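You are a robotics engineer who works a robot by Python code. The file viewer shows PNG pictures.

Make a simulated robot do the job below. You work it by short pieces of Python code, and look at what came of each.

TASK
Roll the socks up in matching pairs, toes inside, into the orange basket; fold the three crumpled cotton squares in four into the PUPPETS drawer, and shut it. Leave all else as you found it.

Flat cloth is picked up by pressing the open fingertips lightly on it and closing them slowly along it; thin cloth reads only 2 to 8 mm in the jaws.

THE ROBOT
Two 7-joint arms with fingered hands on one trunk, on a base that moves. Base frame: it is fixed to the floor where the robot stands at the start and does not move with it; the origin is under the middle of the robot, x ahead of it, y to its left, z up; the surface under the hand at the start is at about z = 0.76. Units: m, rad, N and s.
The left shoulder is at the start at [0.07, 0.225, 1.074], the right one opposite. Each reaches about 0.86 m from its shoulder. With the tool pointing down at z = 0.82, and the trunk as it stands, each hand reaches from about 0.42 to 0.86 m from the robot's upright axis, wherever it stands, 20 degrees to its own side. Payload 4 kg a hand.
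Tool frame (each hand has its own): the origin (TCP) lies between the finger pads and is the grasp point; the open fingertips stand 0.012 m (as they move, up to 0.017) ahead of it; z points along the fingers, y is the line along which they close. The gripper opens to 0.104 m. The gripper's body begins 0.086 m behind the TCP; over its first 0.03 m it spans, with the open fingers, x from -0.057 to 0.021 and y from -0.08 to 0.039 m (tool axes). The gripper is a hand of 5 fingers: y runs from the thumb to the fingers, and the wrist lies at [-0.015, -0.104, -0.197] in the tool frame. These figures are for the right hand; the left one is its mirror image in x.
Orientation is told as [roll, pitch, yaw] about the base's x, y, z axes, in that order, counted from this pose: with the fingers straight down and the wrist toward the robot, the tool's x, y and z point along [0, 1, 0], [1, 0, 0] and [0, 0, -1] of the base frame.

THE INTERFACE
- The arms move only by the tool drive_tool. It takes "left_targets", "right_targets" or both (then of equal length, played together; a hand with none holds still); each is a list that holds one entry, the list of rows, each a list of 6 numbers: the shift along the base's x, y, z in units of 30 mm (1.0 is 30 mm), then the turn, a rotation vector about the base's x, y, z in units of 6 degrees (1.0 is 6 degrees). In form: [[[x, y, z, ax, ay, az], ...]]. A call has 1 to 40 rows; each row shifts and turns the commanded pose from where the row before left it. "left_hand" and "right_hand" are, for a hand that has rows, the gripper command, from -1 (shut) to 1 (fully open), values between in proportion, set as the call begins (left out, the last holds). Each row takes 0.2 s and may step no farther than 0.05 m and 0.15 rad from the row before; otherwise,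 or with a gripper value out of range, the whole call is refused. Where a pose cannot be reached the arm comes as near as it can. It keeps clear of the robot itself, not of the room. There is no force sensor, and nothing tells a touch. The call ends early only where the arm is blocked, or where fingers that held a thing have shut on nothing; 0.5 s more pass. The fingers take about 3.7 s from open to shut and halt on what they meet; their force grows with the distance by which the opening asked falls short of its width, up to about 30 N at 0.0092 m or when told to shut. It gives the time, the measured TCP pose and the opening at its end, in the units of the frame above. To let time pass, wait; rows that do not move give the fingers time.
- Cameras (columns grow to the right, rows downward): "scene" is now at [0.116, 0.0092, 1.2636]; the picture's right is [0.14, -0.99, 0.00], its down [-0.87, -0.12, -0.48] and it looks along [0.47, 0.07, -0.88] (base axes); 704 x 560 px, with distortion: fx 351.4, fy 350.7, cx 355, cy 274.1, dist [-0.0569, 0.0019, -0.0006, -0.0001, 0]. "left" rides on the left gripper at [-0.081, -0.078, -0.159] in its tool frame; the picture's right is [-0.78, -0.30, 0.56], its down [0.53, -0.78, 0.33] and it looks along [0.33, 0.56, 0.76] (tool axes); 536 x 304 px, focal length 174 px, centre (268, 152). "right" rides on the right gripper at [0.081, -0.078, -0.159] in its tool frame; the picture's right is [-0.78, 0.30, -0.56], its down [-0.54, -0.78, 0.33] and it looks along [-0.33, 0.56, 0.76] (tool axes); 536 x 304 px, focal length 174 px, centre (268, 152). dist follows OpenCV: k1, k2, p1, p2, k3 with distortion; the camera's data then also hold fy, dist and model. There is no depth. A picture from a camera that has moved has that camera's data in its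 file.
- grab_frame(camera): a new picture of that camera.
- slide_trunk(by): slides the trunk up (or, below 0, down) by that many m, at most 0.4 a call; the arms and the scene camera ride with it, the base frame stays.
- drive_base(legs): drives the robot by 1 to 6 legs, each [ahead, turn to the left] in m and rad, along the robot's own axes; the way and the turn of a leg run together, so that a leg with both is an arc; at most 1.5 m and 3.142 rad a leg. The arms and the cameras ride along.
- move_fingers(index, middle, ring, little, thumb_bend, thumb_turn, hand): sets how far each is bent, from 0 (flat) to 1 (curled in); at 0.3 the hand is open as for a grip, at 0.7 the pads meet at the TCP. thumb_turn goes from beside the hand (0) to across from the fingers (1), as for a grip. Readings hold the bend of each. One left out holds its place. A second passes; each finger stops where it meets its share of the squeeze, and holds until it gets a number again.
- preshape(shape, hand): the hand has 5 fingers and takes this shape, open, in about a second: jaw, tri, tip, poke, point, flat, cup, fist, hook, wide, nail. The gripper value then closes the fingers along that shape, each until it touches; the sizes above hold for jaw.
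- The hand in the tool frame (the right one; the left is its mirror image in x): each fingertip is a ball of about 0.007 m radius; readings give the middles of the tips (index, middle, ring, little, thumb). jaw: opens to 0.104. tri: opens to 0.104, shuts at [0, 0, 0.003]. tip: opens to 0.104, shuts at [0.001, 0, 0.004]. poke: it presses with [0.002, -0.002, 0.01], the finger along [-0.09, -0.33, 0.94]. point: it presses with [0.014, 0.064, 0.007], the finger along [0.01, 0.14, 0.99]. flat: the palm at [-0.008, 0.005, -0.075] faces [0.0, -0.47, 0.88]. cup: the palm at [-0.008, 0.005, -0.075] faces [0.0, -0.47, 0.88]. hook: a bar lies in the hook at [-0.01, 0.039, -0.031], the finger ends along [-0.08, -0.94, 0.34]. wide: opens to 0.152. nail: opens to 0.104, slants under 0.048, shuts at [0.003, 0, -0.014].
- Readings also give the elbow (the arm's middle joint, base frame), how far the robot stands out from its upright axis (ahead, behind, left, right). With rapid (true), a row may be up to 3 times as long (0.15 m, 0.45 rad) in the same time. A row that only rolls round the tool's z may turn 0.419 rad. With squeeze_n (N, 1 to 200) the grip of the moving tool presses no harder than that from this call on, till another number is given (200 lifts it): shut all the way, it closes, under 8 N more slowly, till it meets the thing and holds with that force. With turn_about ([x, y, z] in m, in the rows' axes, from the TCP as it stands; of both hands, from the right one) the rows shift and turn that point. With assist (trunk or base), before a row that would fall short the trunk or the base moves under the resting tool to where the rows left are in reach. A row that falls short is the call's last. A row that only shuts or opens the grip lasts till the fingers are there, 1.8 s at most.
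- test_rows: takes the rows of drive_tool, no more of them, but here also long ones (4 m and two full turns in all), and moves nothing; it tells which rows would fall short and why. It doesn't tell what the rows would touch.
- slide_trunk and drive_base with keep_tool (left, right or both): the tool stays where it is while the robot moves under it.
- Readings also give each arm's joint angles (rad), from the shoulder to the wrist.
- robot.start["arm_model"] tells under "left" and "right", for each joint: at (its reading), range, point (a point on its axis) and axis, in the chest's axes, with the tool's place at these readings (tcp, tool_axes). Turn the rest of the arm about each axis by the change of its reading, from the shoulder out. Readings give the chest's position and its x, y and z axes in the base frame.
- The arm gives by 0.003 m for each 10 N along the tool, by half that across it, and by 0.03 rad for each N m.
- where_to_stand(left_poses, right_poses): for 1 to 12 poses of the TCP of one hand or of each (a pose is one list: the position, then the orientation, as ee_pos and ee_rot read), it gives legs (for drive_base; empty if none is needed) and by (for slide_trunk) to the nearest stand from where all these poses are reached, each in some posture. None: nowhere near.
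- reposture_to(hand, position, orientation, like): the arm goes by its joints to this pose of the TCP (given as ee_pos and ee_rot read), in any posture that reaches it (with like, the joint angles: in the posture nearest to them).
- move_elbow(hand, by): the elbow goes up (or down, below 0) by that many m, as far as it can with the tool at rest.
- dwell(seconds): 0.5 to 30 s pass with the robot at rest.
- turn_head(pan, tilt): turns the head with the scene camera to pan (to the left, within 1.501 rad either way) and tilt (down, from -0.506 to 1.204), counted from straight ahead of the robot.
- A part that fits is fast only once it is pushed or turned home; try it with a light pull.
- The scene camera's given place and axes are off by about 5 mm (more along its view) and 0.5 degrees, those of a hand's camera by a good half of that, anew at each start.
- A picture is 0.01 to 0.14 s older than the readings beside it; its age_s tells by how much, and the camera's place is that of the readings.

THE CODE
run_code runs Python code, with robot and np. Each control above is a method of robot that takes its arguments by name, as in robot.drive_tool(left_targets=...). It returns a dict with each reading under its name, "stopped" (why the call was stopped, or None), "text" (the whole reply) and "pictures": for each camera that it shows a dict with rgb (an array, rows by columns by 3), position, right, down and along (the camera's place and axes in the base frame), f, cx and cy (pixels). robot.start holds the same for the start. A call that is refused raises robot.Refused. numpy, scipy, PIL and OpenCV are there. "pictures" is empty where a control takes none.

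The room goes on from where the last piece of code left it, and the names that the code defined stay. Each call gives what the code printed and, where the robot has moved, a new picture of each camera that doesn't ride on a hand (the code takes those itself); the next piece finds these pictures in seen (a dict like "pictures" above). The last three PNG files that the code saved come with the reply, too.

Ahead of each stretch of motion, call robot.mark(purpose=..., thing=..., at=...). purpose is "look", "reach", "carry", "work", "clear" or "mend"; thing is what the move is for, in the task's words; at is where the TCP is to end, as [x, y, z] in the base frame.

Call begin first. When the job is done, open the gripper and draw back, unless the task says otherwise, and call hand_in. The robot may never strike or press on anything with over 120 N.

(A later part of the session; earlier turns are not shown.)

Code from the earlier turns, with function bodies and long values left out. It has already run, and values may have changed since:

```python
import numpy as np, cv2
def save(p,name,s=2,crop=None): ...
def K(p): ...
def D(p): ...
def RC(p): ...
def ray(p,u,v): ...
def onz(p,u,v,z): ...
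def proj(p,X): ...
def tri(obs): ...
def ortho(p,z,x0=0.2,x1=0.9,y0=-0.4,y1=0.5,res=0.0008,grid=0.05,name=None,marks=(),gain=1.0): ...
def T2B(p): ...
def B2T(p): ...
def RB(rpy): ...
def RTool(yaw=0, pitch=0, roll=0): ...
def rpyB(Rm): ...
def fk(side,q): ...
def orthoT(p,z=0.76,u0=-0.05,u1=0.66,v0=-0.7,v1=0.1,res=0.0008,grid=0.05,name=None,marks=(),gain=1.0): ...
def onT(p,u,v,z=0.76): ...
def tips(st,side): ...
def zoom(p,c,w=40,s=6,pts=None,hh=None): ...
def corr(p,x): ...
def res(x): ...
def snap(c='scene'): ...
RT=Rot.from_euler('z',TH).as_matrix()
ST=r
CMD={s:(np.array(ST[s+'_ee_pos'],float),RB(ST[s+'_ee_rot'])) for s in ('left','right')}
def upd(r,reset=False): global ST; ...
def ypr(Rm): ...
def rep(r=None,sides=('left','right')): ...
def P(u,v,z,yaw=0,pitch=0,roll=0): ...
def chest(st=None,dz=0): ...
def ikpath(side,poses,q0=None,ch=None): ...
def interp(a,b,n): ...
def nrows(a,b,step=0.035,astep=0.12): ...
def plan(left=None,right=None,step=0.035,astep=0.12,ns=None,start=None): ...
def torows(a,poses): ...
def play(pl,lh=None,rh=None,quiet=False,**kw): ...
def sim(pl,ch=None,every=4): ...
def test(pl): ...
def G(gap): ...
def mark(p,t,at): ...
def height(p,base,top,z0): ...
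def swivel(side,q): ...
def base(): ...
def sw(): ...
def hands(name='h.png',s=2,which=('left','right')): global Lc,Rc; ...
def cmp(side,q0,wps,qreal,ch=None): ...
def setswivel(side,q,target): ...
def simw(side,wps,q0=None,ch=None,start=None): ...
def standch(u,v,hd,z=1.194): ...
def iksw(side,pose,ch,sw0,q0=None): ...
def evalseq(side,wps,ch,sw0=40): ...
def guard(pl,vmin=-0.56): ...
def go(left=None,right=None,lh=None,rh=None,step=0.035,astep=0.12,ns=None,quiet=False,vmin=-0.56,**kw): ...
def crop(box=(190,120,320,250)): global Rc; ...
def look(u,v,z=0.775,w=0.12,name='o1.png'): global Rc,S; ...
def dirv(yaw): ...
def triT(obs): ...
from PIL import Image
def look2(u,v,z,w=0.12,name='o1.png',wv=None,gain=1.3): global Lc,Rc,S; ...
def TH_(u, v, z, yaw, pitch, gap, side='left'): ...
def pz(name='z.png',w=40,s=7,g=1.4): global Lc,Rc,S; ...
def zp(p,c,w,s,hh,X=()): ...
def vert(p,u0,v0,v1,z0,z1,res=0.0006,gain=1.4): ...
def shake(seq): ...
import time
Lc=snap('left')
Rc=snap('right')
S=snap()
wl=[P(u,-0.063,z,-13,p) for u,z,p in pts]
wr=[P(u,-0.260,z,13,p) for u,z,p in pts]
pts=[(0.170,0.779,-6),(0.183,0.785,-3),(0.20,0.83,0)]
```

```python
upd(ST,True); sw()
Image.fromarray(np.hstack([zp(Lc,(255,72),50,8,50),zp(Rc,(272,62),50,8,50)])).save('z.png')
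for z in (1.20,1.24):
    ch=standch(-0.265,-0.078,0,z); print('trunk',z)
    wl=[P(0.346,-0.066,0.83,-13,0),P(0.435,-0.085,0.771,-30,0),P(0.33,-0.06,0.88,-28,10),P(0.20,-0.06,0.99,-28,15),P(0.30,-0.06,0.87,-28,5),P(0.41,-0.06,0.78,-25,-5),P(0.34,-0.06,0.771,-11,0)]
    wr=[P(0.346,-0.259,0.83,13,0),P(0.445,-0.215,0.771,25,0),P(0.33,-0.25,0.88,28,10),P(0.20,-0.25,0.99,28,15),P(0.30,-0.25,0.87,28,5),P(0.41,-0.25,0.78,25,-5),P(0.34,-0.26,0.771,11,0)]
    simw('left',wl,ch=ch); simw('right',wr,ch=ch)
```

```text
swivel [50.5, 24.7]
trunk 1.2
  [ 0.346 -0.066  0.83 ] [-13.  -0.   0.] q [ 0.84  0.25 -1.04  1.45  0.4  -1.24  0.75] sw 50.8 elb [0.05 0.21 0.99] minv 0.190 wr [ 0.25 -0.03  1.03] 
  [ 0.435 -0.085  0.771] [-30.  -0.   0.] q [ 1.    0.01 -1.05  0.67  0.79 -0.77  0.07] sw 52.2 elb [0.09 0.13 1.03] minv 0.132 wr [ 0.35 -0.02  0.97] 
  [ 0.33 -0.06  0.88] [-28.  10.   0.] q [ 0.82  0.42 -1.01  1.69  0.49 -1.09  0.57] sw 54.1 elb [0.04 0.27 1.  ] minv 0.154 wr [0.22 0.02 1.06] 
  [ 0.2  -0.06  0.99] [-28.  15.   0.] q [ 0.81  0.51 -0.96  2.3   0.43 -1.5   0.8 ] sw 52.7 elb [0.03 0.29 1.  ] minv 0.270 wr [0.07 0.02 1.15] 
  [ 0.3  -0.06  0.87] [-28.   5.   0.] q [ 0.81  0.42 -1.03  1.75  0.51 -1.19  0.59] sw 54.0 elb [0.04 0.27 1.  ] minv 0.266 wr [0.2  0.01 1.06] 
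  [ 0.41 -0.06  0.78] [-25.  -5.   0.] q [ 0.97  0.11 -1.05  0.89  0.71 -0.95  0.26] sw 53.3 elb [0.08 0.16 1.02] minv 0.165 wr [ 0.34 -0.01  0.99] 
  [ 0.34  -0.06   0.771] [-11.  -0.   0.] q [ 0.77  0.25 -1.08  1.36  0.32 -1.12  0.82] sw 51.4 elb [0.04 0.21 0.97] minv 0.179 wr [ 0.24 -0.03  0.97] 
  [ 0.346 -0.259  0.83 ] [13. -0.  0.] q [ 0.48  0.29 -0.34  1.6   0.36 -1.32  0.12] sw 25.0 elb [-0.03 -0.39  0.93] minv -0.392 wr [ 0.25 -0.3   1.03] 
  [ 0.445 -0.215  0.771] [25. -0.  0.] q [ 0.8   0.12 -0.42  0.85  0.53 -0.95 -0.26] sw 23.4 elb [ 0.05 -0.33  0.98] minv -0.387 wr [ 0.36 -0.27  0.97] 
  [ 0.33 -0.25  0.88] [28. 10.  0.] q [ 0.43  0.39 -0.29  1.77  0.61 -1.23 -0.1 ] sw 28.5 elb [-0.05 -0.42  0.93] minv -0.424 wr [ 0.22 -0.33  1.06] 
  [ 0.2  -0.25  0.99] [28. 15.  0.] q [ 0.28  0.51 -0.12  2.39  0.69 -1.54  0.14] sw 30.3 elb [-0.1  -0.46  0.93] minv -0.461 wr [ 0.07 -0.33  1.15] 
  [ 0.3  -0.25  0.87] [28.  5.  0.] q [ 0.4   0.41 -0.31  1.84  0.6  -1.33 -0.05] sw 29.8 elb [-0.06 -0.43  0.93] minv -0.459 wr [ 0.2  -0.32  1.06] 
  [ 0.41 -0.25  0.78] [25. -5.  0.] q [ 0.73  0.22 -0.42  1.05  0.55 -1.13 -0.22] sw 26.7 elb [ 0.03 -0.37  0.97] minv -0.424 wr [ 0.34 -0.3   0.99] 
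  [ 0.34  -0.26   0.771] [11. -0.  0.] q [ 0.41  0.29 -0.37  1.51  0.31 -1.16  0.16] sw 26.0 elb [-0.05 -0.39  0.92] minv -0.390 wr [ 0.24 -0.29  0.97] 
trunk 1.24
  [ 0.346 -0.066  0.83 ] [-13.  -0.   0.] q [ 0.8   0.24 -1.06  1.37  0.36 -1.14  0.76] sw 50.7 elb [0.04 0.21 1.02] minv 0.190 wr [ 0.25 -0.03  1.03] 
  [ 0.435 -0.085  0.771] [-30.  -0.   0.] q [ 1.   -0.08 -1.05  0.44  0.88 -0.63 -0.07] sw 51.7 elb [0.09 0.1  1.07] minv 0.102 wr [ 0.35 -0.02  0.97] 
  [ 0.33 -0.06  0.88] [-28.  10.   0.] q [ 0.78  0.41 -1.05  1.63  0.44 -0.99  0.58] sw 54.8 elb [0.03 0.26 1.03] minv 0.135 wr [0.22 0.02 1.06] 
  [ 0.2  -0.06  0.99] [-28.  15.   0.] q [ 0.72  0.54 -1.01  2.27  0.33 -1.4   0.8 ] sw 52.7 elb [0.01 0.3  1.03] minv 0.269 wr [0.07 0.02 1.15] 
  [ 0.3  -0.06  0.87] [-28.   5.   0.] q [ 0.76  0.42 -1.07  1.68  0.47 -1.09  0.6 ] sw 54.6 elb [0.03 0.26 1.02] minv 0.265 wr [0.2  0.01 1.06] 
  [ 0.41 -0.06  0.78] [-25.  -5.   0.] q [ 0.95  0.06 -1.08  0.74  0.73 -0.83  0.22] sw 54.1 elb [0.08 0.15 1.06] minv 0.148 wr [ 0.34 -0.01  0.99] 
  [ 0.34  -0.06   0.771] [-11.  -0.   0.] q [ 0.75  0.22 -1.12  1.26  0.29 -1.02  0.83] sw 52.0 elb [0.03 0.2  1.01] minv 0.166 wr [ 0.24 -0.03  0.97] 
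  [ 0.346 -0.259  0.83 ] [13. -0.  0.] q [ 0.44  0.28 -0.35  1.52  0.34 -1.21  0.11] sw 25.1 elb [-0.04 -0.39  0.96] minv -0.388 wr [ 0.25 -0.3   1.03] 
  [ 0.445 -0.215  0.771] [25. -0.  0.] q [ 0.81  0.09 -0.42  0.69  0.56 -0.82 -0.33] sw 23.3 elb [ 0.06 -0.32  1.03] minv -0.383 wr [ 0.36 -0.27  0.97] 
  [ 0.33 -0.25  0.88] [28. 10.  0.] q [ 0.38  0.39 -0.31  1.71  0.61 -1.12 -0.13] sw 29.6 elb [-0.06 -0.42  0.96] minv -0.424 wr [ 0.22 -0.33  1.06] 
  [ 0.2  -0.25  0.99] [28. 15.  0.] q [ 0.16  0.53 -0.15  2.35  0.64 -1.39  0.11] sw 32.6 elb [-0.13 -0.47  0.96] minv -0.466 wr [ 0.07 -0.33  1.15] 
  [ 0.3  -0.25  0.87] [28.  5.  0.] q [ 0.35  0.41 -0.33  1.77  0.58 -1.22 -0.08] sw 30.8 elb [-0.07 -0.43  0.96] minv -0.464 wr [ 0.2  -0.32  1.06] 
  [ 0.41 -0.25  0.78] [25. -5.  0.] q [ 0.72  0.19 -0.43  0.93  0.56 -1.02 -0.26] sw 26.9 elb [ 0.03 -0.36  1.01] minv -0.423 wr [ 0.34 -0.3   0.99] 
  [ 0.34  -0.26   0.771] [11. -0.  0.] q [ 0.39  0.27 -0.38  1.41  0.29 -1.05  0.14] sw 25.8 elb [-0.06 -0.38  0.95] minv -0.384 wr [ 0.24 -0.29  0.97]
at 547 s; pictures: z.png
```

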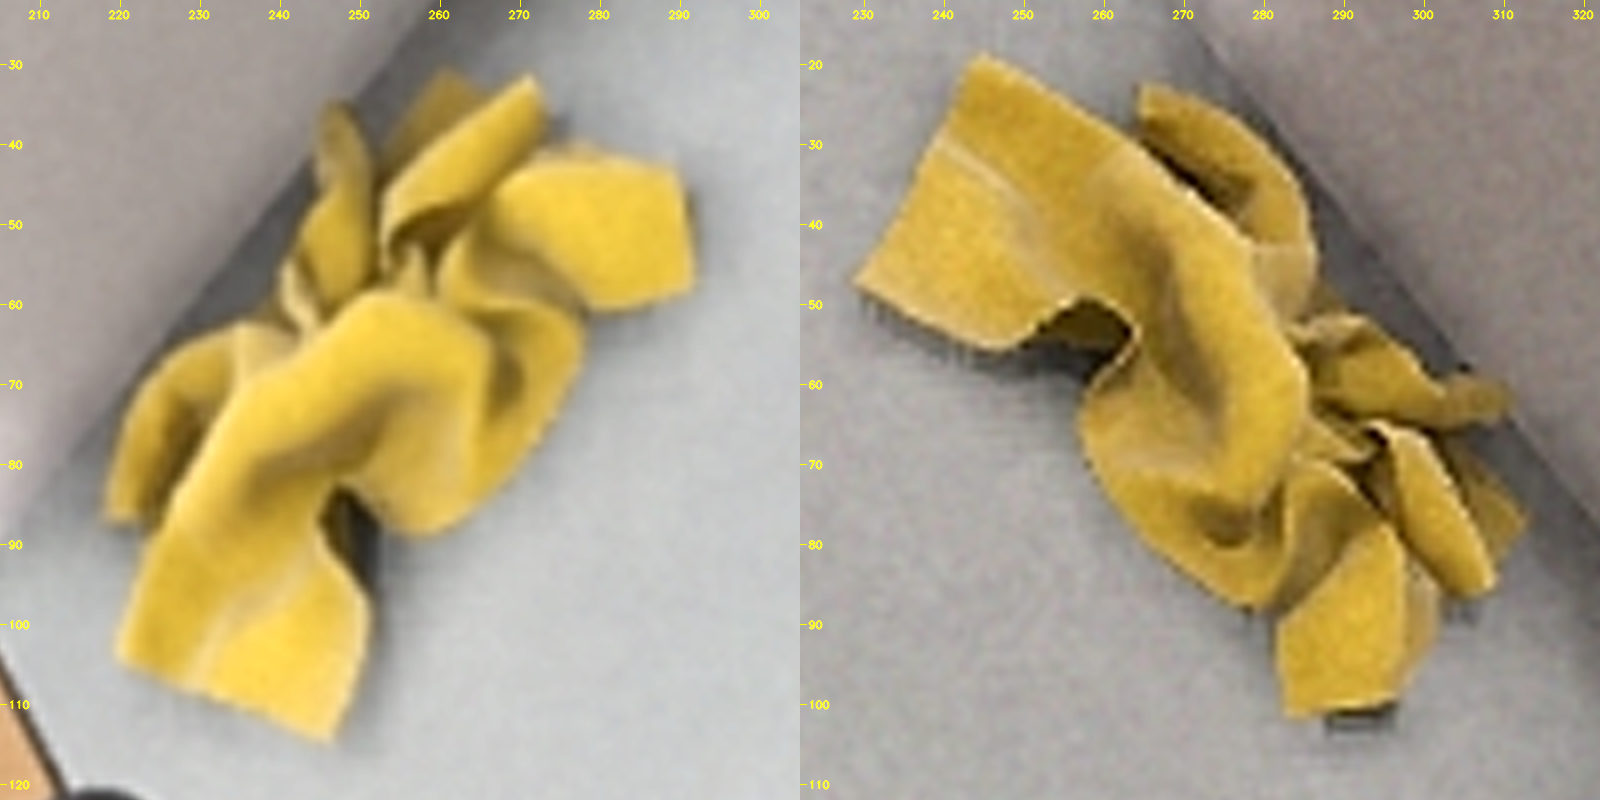

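```python
print(triT([(Lc,246.5,114.5),(Rc,229,47)]),triT([(Lc,292,58),(Rc,283,101.5)]),triT([(Lc,289.5,43),(Rc,296.5,100)]),triT([(Lc,268,45),(Rc,295,78)]))
mark('reach','yellow cotton square',P(0.44,-0.22,0.771))
upd(robot.slide_trunk(by=-0.105,keep_tool='both'),True); print(ST['stopped'])
upd(robot.drive_base(legs=[[0.15,0]]),True); print(ST['stopped'],base()); rep(); sw()
look2(0.47,-0.15,0.762,0.11,wv=0.12,gain=1.2); hands()
```

```text
(array([ 0.4026, -0.0755,  0.76  ]), [0.0002, 0.0002]) (array([ 0.4228, -0.2221,  0.7539]), [0.0002, 0.0002]) (array([ 0.45  , -0.2417,  0.7637]), [0.0004, 0.0004]) (array([ 0.4513, -0.2044,  0.7956]), [0.0006, 0.0006])
None
None (array([-0.2651, -0.0778]), 0.05)
left T [ 0.3476 -0.0654  0.8311] ypr [-12.9  -0.2   0.3] err [0. 0. 0.] gap 0.0304 elb [0.05  0.21  1.011] q [0.824, 0.25, -1.058, 1.408, 0.379, -1.192, 0.759]
right T [ 0.3481 -0.2588  0.8306] ypr [13.1 -0.2  0. ] err [0. 0. 0.] gap 0.0304 elb [-0.036 -0.39   0.947] q [0.463, 0.283, -0.346, 1.553, 0.347, -1.257, 0.115]
t 550.9 chest [-0.0225, 0.1841, 1.224]
swivel [51.3, 25.0]
at 551 s; pictures: scene, o1.png, h.png
```

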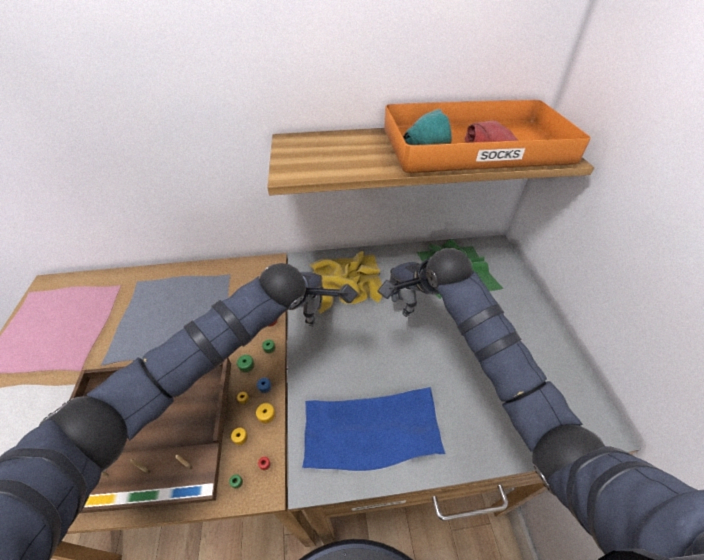

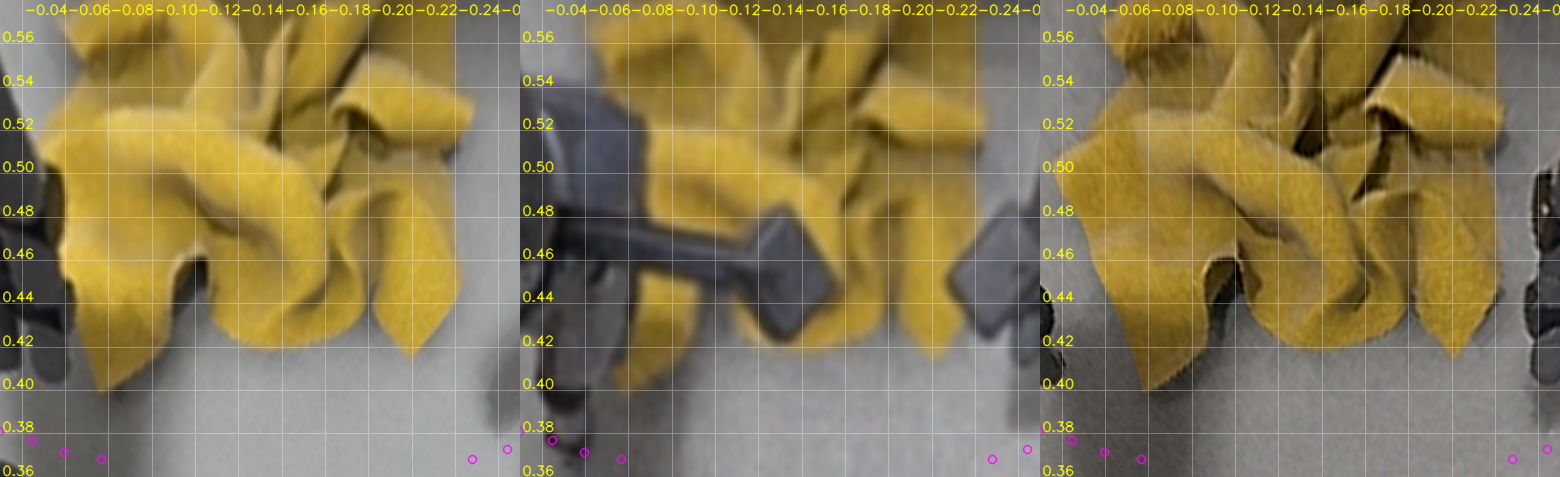

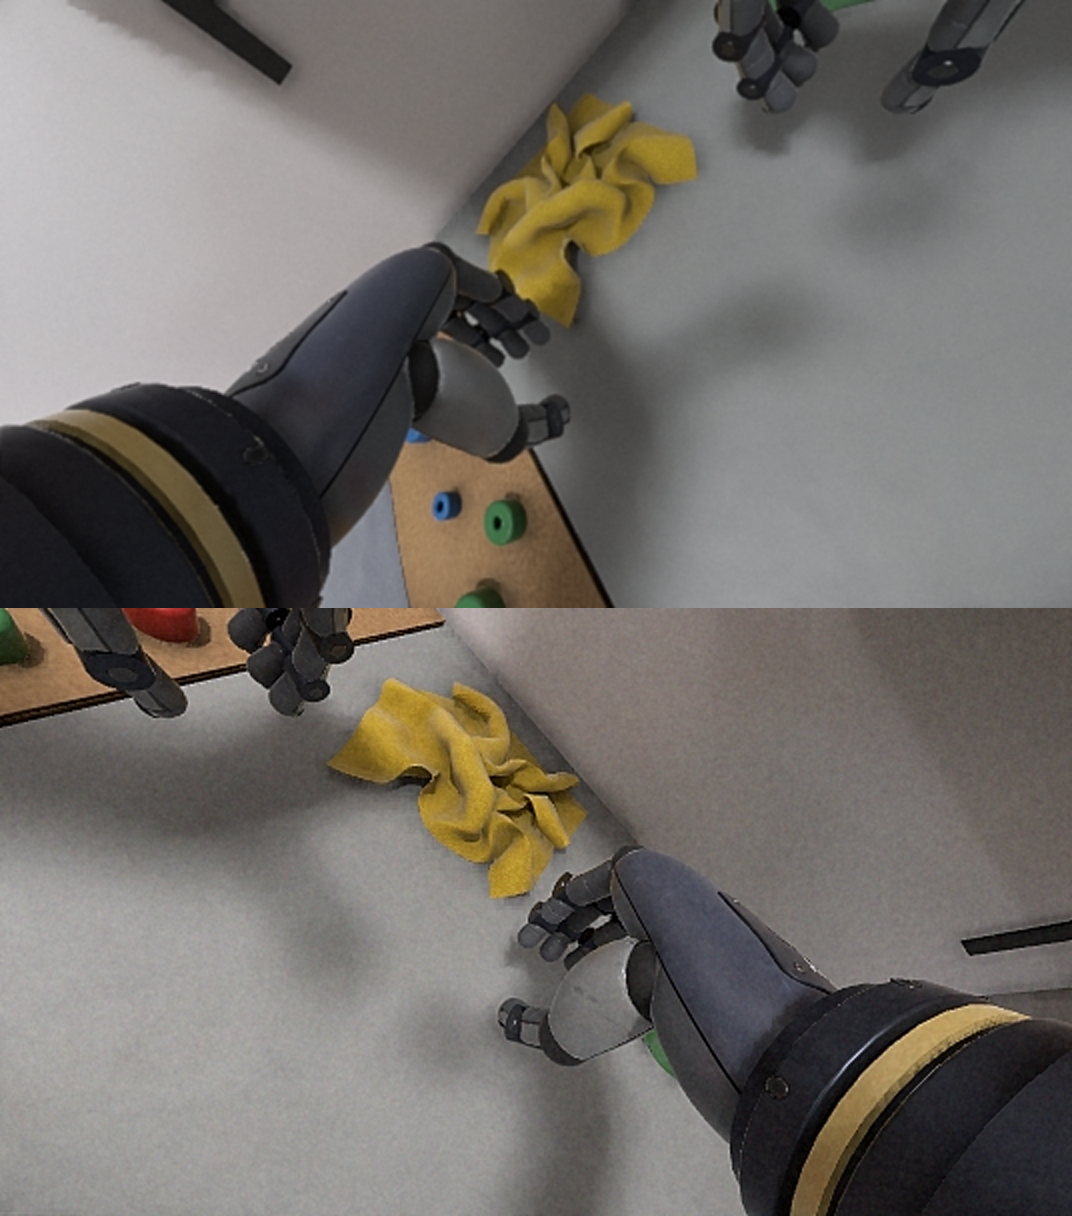

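```python
mark('reach','yellow cotton square',P(0.457,-0.218,0.778))
go([P(0.36,-0.058,0.82,-20,0),P(0.365,-0.058,0.815,-22,0)],[P(0.45,-0.222,0.822,15,0),P(0.456,-0.218,0.778,15,0)],rh=G(0.038),lh=G(0.04),step=[0.028,0.014])
hands(); look2(0.47,-0.15,0.772,0.11,wv=0.12,gain=1.2)
```

```text
left T [ 0.3644 -0.0577  0.8154] ypr [-22.    0.1   0. ] err [-0.6  0.3  0.4] gap 0.0395 elb [0.054 0.216 1.017] q [0.845, 0.267, -1.066, 1.299, 0.518, -1.025, 0.538]
right T [ 0.4552 -0.2184  0.7787] ypr [14.7  0.1 -0.1] err [-0.8 -0.4  0.7] gap 0.0377 elb [ 0.057 -0.327  1.01 ] q [0.808, 0.098, -0.466, 0.785, 0.401, -0.873, -0.01]
t 552.8 chest [-0.0236, 0.1837, 1.2243]
at 553 s; pictures: scene, h.png, o1.png
```

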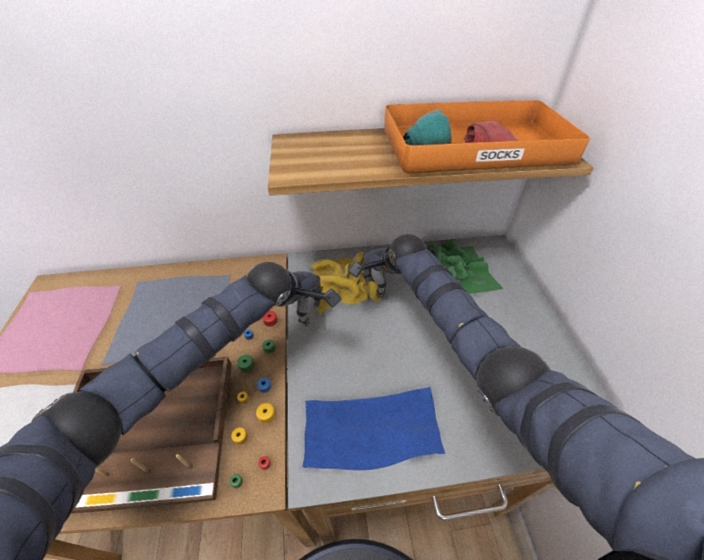

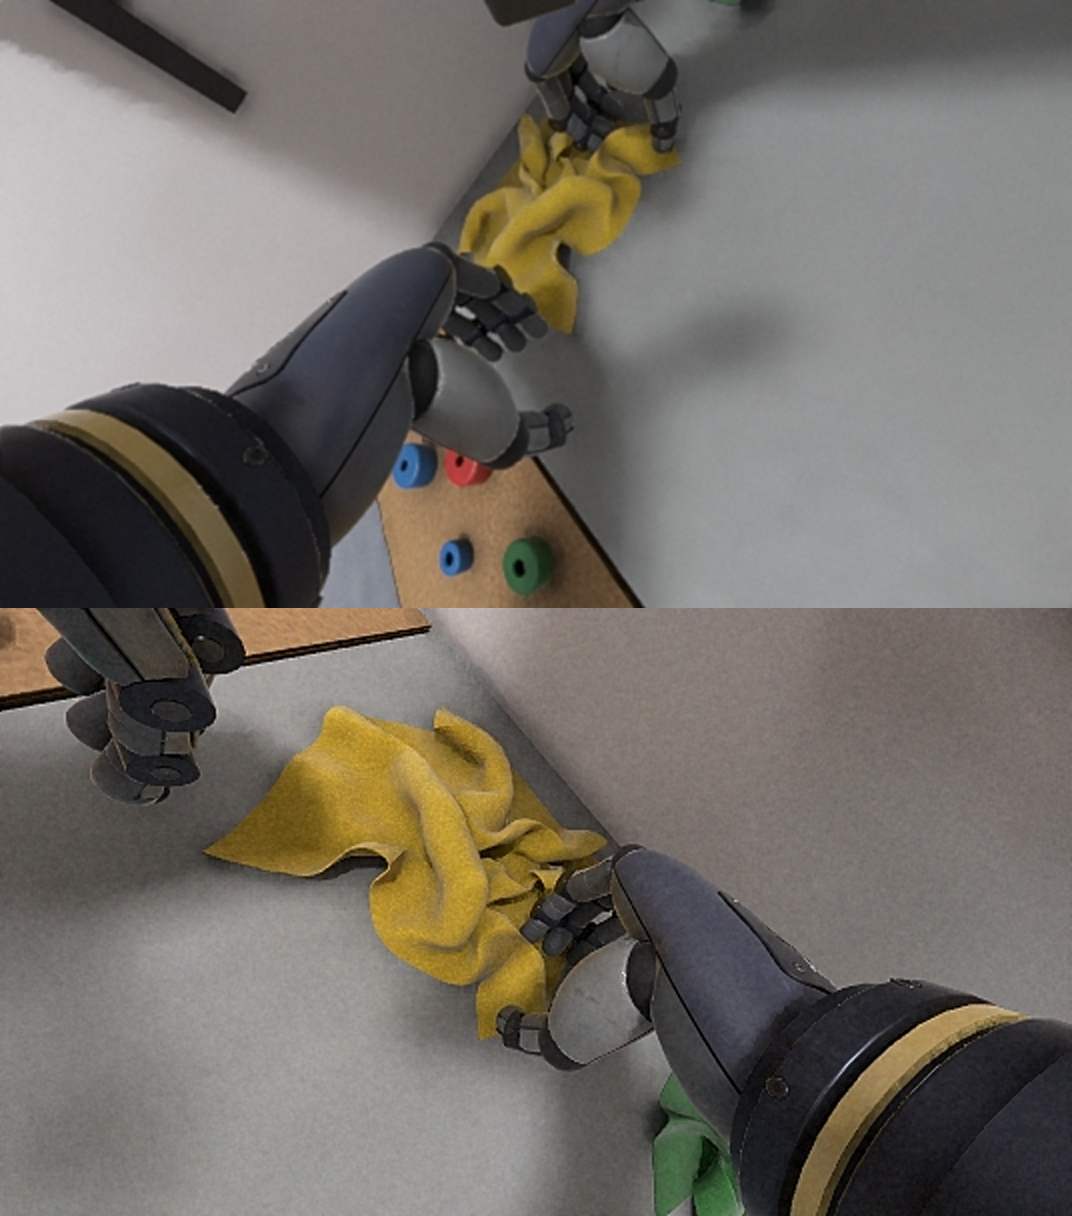

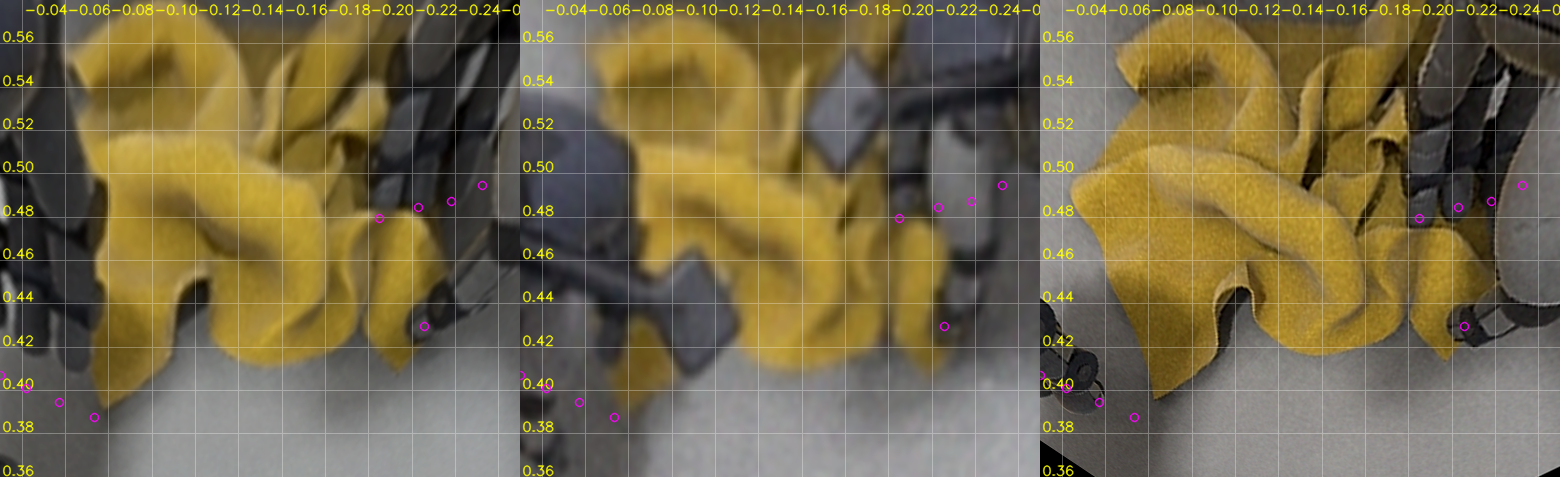

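```python
go(right=[P(0.454,-0.214,0.776,13,0),P(0.454,-0.214,0.776,13,0)],rh=-1,ns=[2,5],squeeze_n=15)
print(ST['right_fingertips'])
go(right=[P(0.448,-0.222,0.79,16,0),P(0.43,-0.255,0.803,26,0)],step=[0.01,0.016])
hands(); look2(0.47,-0.15,0.762,0.11,wv=0.14,gain=1.2)
```

```text
right T [ 0.4529 -0.2144  0.7772] ypr [12.9  0.2 -0. ] err [-1.1 -0.4  1.2] gap 0.0 elb [ 0.053 -0.325  1.007] q [0.796, 0.091, -0.468, 0.803, 0.358, -0.878, 0.049]
t 554.7 chest [-0.0238, 0.1838, 1.2242]
[[0.0074, 0.0031, 0.0035], [-0.0109, 0.0015, 0.0052], [-0.0264, -0.0003, -0.0008], [-0.0433, 0.0016, -0.0115], [0.0006, -0.0106, 0.0038]]
right T [ 0.4286 -0.255   0.8036] ypr [25.9 -0.  -0.1] err [-1.4 -0.   0.6] gap 0.0 elb [ 0.037 -0.374  0.998] q [0.74, 0.239, -0.442, 1.004, 0.621, -1.011, -0.267]
t 556.3 chest [-0.0238, 0.1834, 1.2242]
at 556 s; pictures: scene, h.png, o1.png
```

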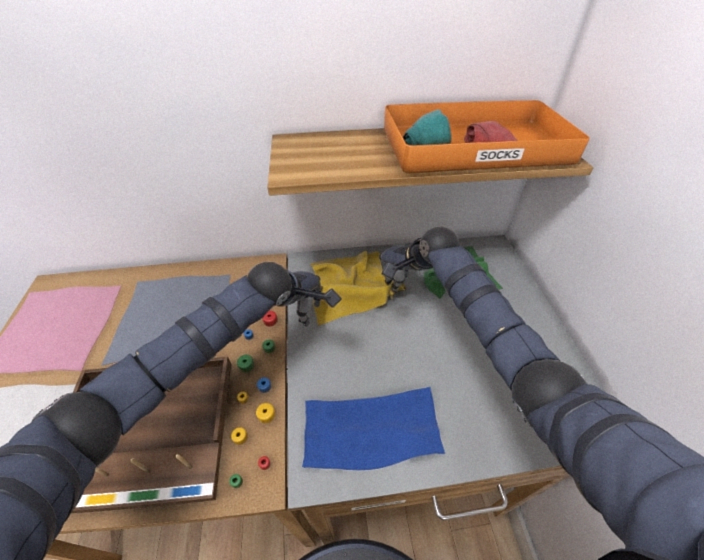

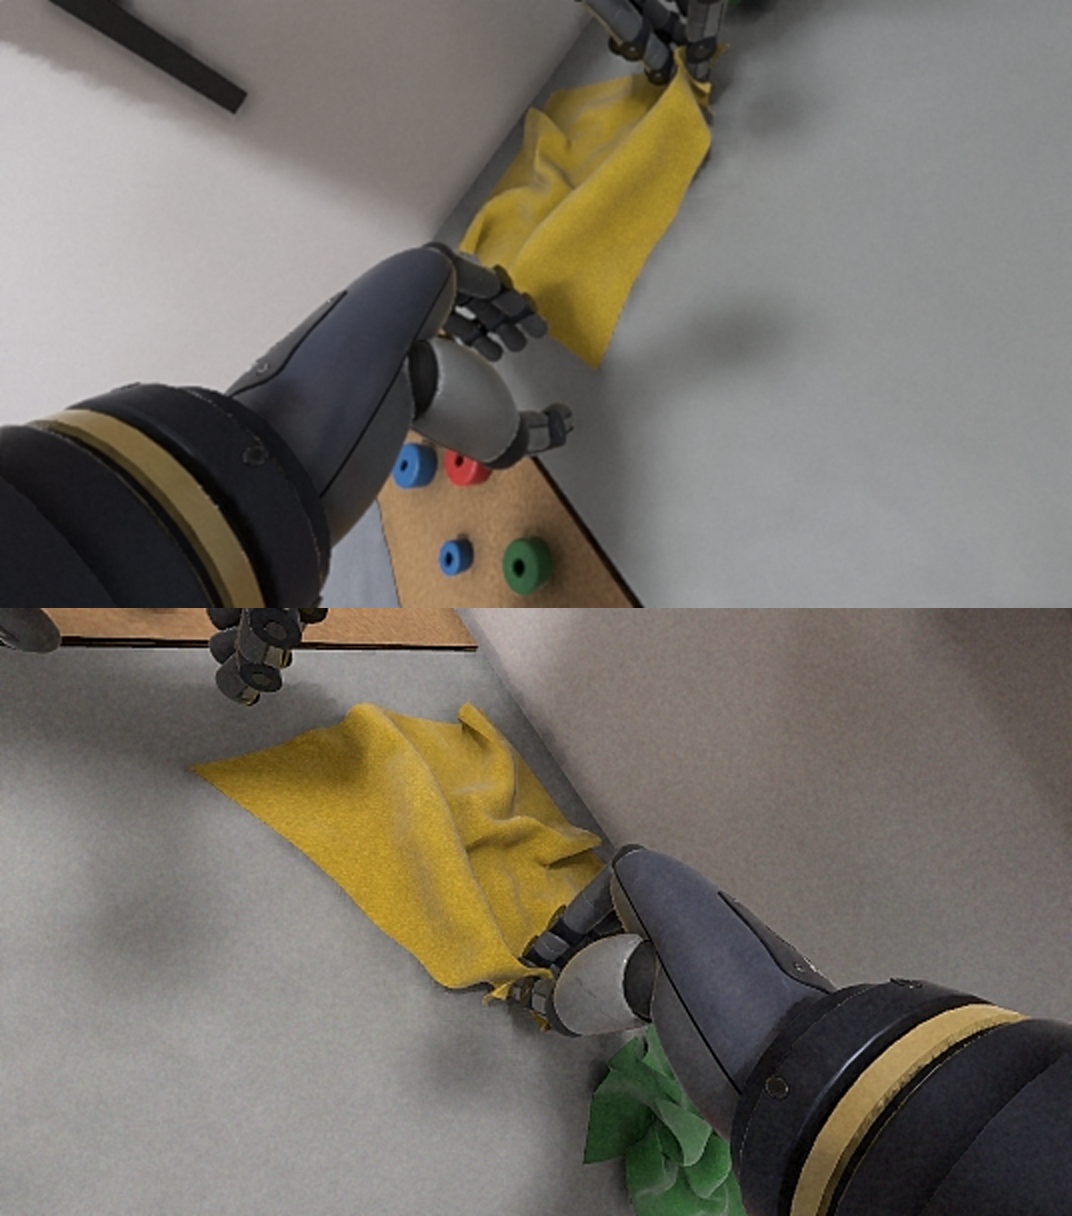

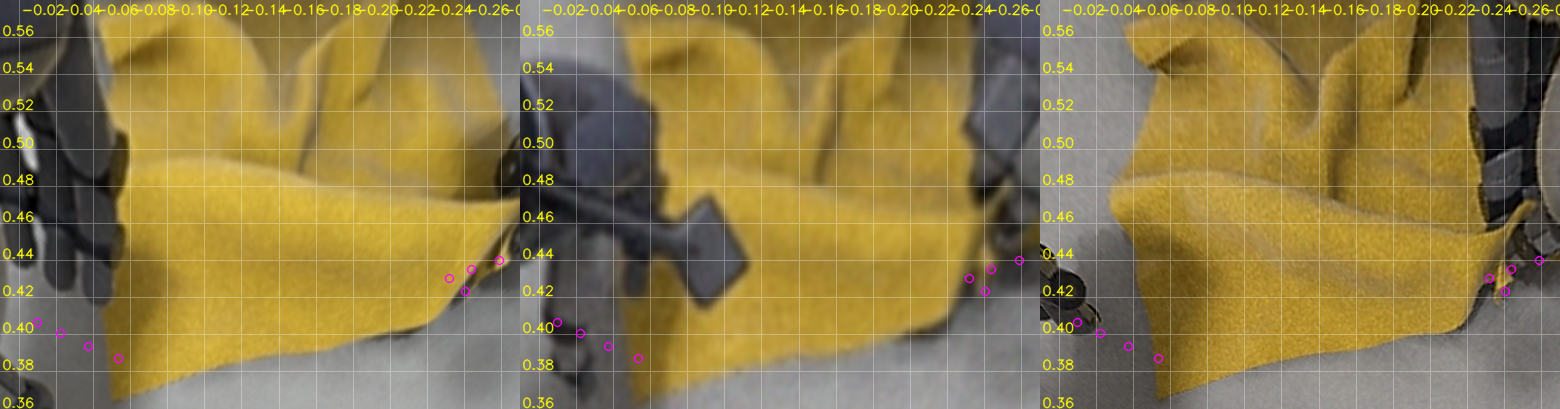

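```python
mark('reach','yellow cotton square',P(0.403,-0.09,0.771))
lp=TH_(0.3775,-0.079,0.7702,-23,0,0.04)
go([TH_(0.377,-0.078,0.792,-23,0,0.04),lp],[P(0.428,-0.252,0.80,29,0),P(0.426,-0.25,0.797,30,0)],ns=[3,3])
hands('h0.png')
go([lp],[P(0.42,-0.243,0.795,30,0)],lh=-1,ns=[8],squeeze_n=15)
print(ST['left_fingertips'])
mark('carry','yellow cotton square',P(0.2,-0.24,0.99))
go([P(0.40,-0.089,0.79,-23,0),P(0.37,-0.083,0.84,-25,5)],[P(0.412,-0.243,0.80,30,0),P(0.372,-0.243,0.84,28,5)],step=[0.008,0.018])
hands(); pz()
```

```text
left T [ 0.4024 -0.0901  0.7722] ypr [-23.1   0.2   0.1] err [-0.4 -0.3  2. ] gap 0.0398 elb [0.069 0.151 1.025] q [0.894, 0.068, -1.075, 0.89, 0.546, -0.824, 0.41]
right T [ 0.4251 -0.2495  0.798 ] ypr [30.1 -0.  -0.1] err [-0.9  0.5  1. ] gap 0.0 elb [ 0.037 -0.374  0.999] q [0.744, 0.237, -0.447, 0.979, 0.681, -1.004, -0.365]
t 558.0 chest [-0.0243, 0.1837, 1.2243]
left T [ 0.4024 -0.0907  0.7732] ypr [-23.1   0.3   0.1] err [-0.4 -1.   3. ] gap 0.0 elb [0.07  0.151 1.025] q [0.894, 0.068, -1.075, 0.894, 0.546, -0.826, 0.412]
right T [ 0.4182 -0.2425  0.7966] ypr [30.1 -0.  -0.1] err [-1.8  0.5  1.6] gap 0.0 elb [ 0.032 -0.373  0.994] q [0.721, 0.236, -0.452, 1.021, 0.661, -1.012, -0.335]
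t 560.1 chest [-0.0244, 0.1835, 1.2243]
[[-0.0075, 0.0036, 0.0038], [0.011, 0.0014, 0.0041], [0.0283, 0.0002, 0.001], [0.0437, 0.0025, -0.0121], [0.0013, -0.0109, 0.0041]]
left T [ 0.3693 -0.0827  0.8405] ypr [-24.8   5.2   0.1] err [-0.7  0.3  0.5] gap 0.0 elb [0.057 0.212 1.019] q [0.853, 0.253, -1.065, 1.344, 0.478, -0.988, 0.543]
right T [ 0.371  -0.243   0.8416] ypr [27.9  4.9  0.1] err [-1.   0.   1.6] gap 0.0 elb [-0.018 -0.408  0.965] q [0.539, 0.34, -0.403, 1.452, 0.611, -1.112, -0.152]
t 562.2 chest [-0.0241, 0.1838, 1.2245]
at 562 s; pictures: scene, h0.png, h.png, z.png
```

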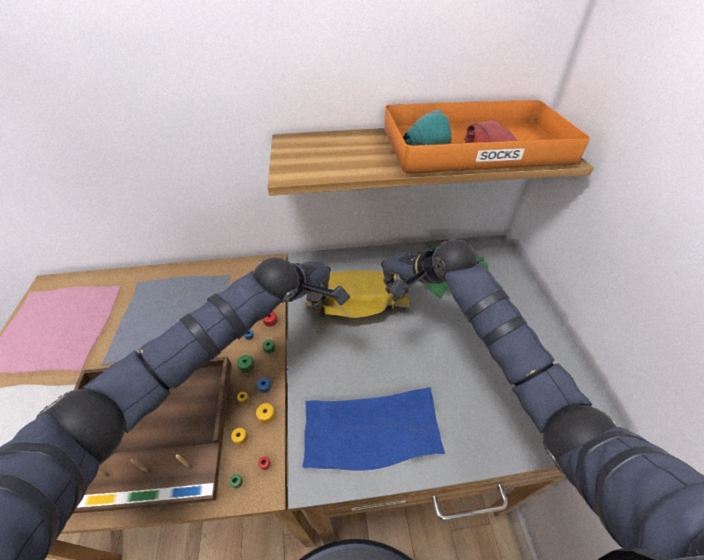

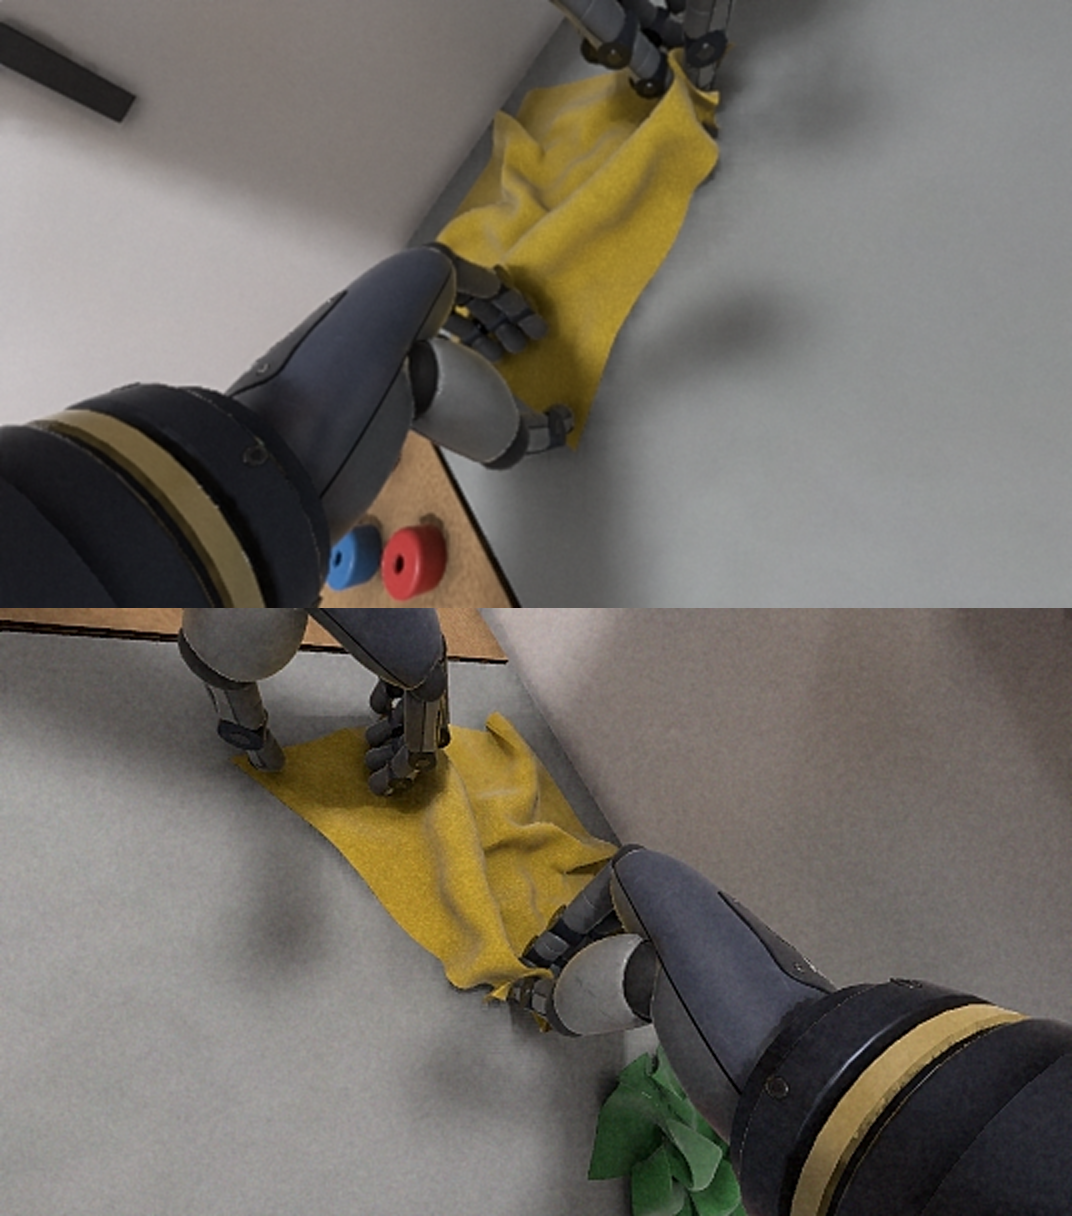

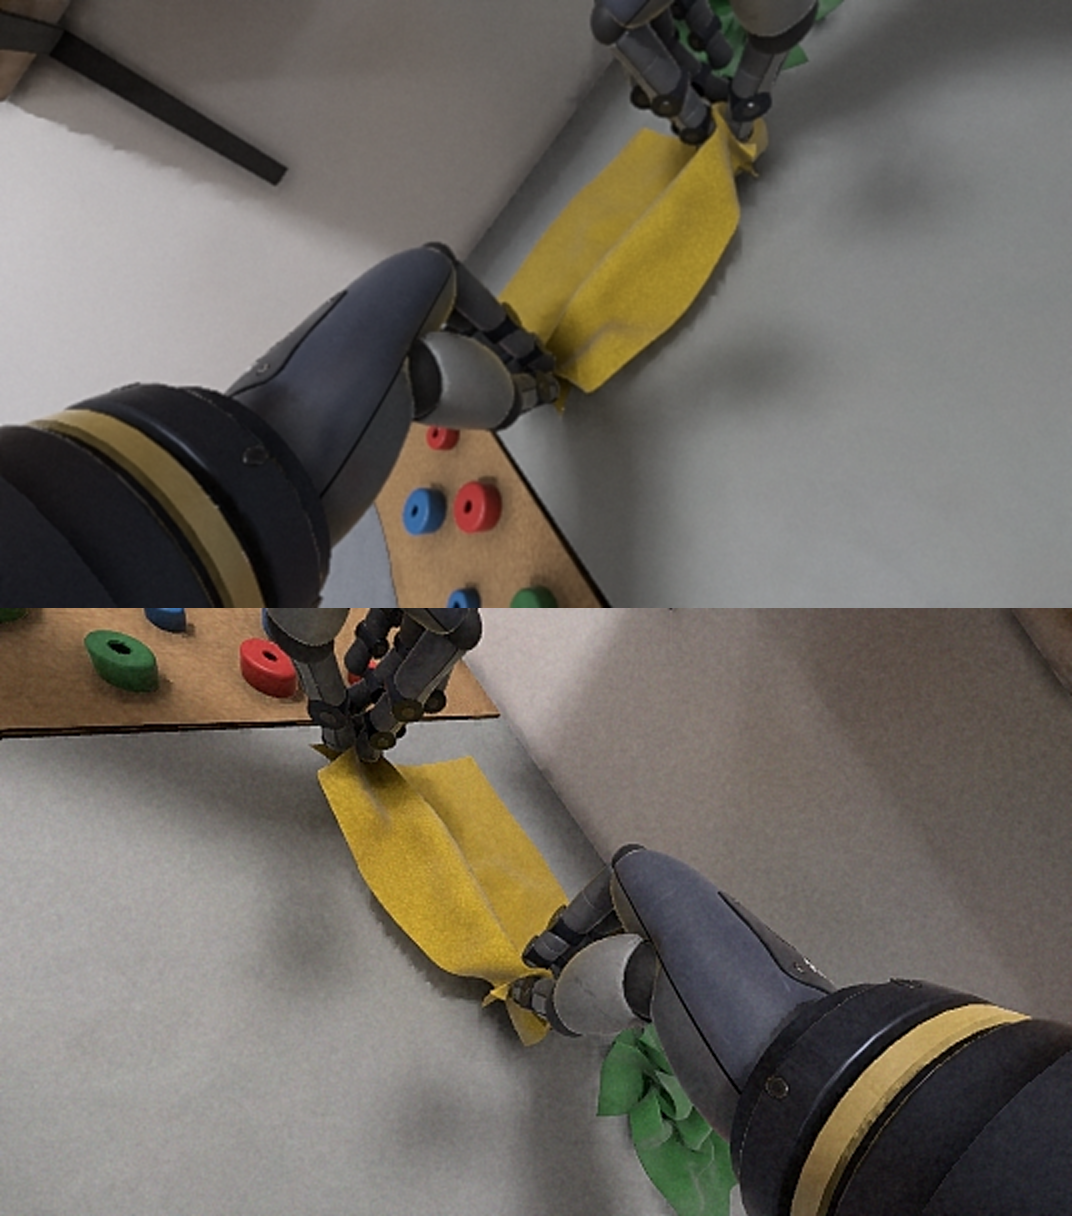

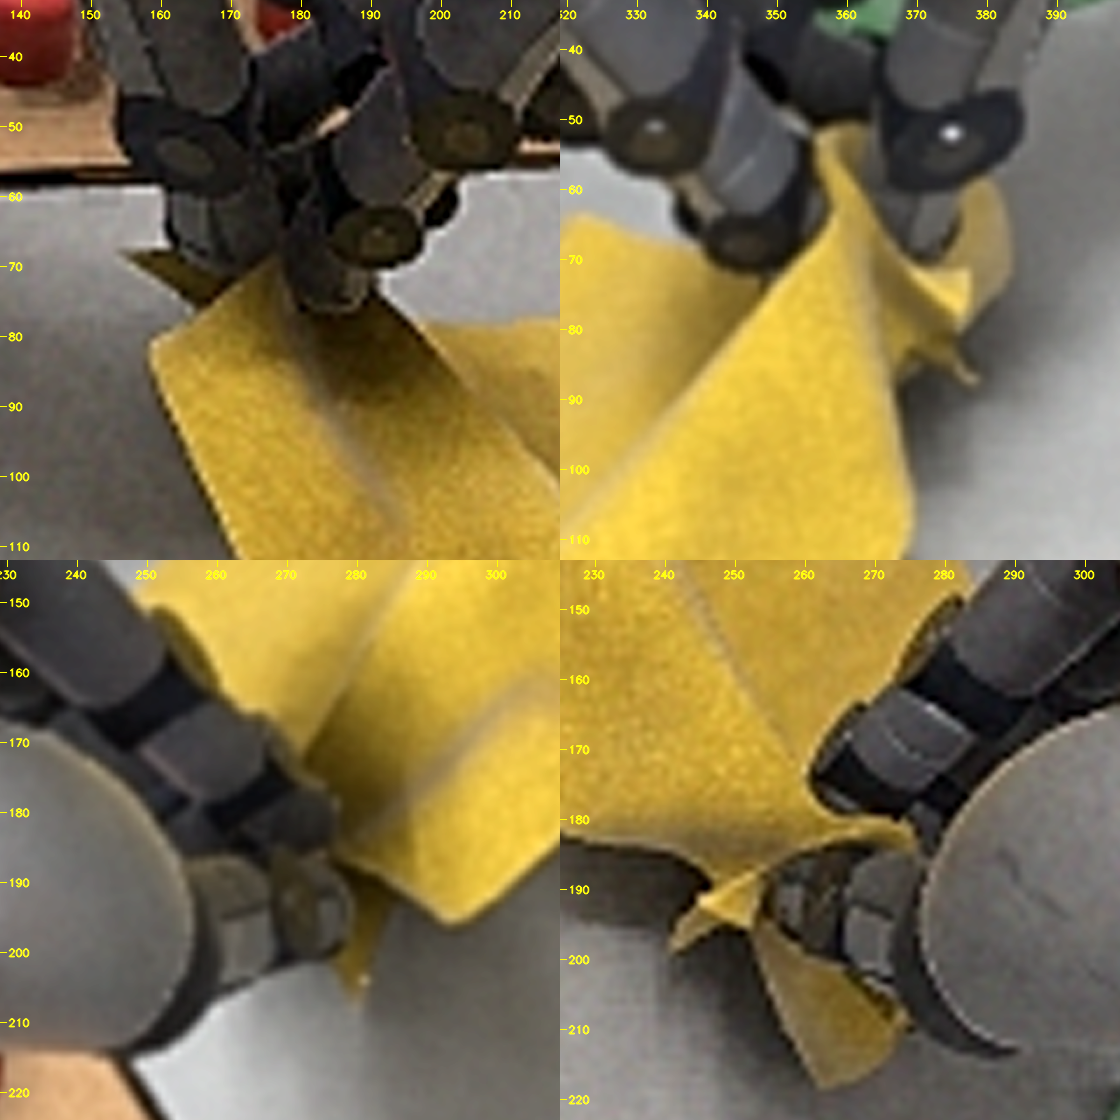

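```python
print(onT(Rc,235,74.5,0.759),onT(Lc,322.5,65,0.759))
go([P(0.32,-0.075,0.828,-25,4),P(0.275,-0.072,0.812,-25,3)],[P(0.325,-0.243,0.828,28,4),P(0.283,-0.243,0.812,28,3)],step=0.018)
look2(0.36,-0.16,0.760,0.15,wv=0.16,gain=1.2); hands()
```

```text
[ 0.5347 -0.0469  0.759 ] [ 0.5074 -0.3006  0.759 ]
left T [ 0.2744 -0.072   0.8125] ypr [-24.9   3.3  -0.1] err [-0.6 -0.   0.5] gap 0.0 elb [0.01  0.253 0.987] q [0.681, 0.384, -1.103, 1.676, 0.339, -1.103, 0.7]
right T [ 0.2827 -0.2421  0.8138] ypr [27.8  3.2  0.1] err [-0.3  0.9  1.8] gap 0.0 elb [-0.09  -0.432  0.938] q [0.291, 0.419, -0.393, 1.751, 0.539, -1.143, -0.04]
t 564.0 chest [-0.024, 0.1836, 1.2244]
at 564 s; pictures: scene, o1.png, h.png
```

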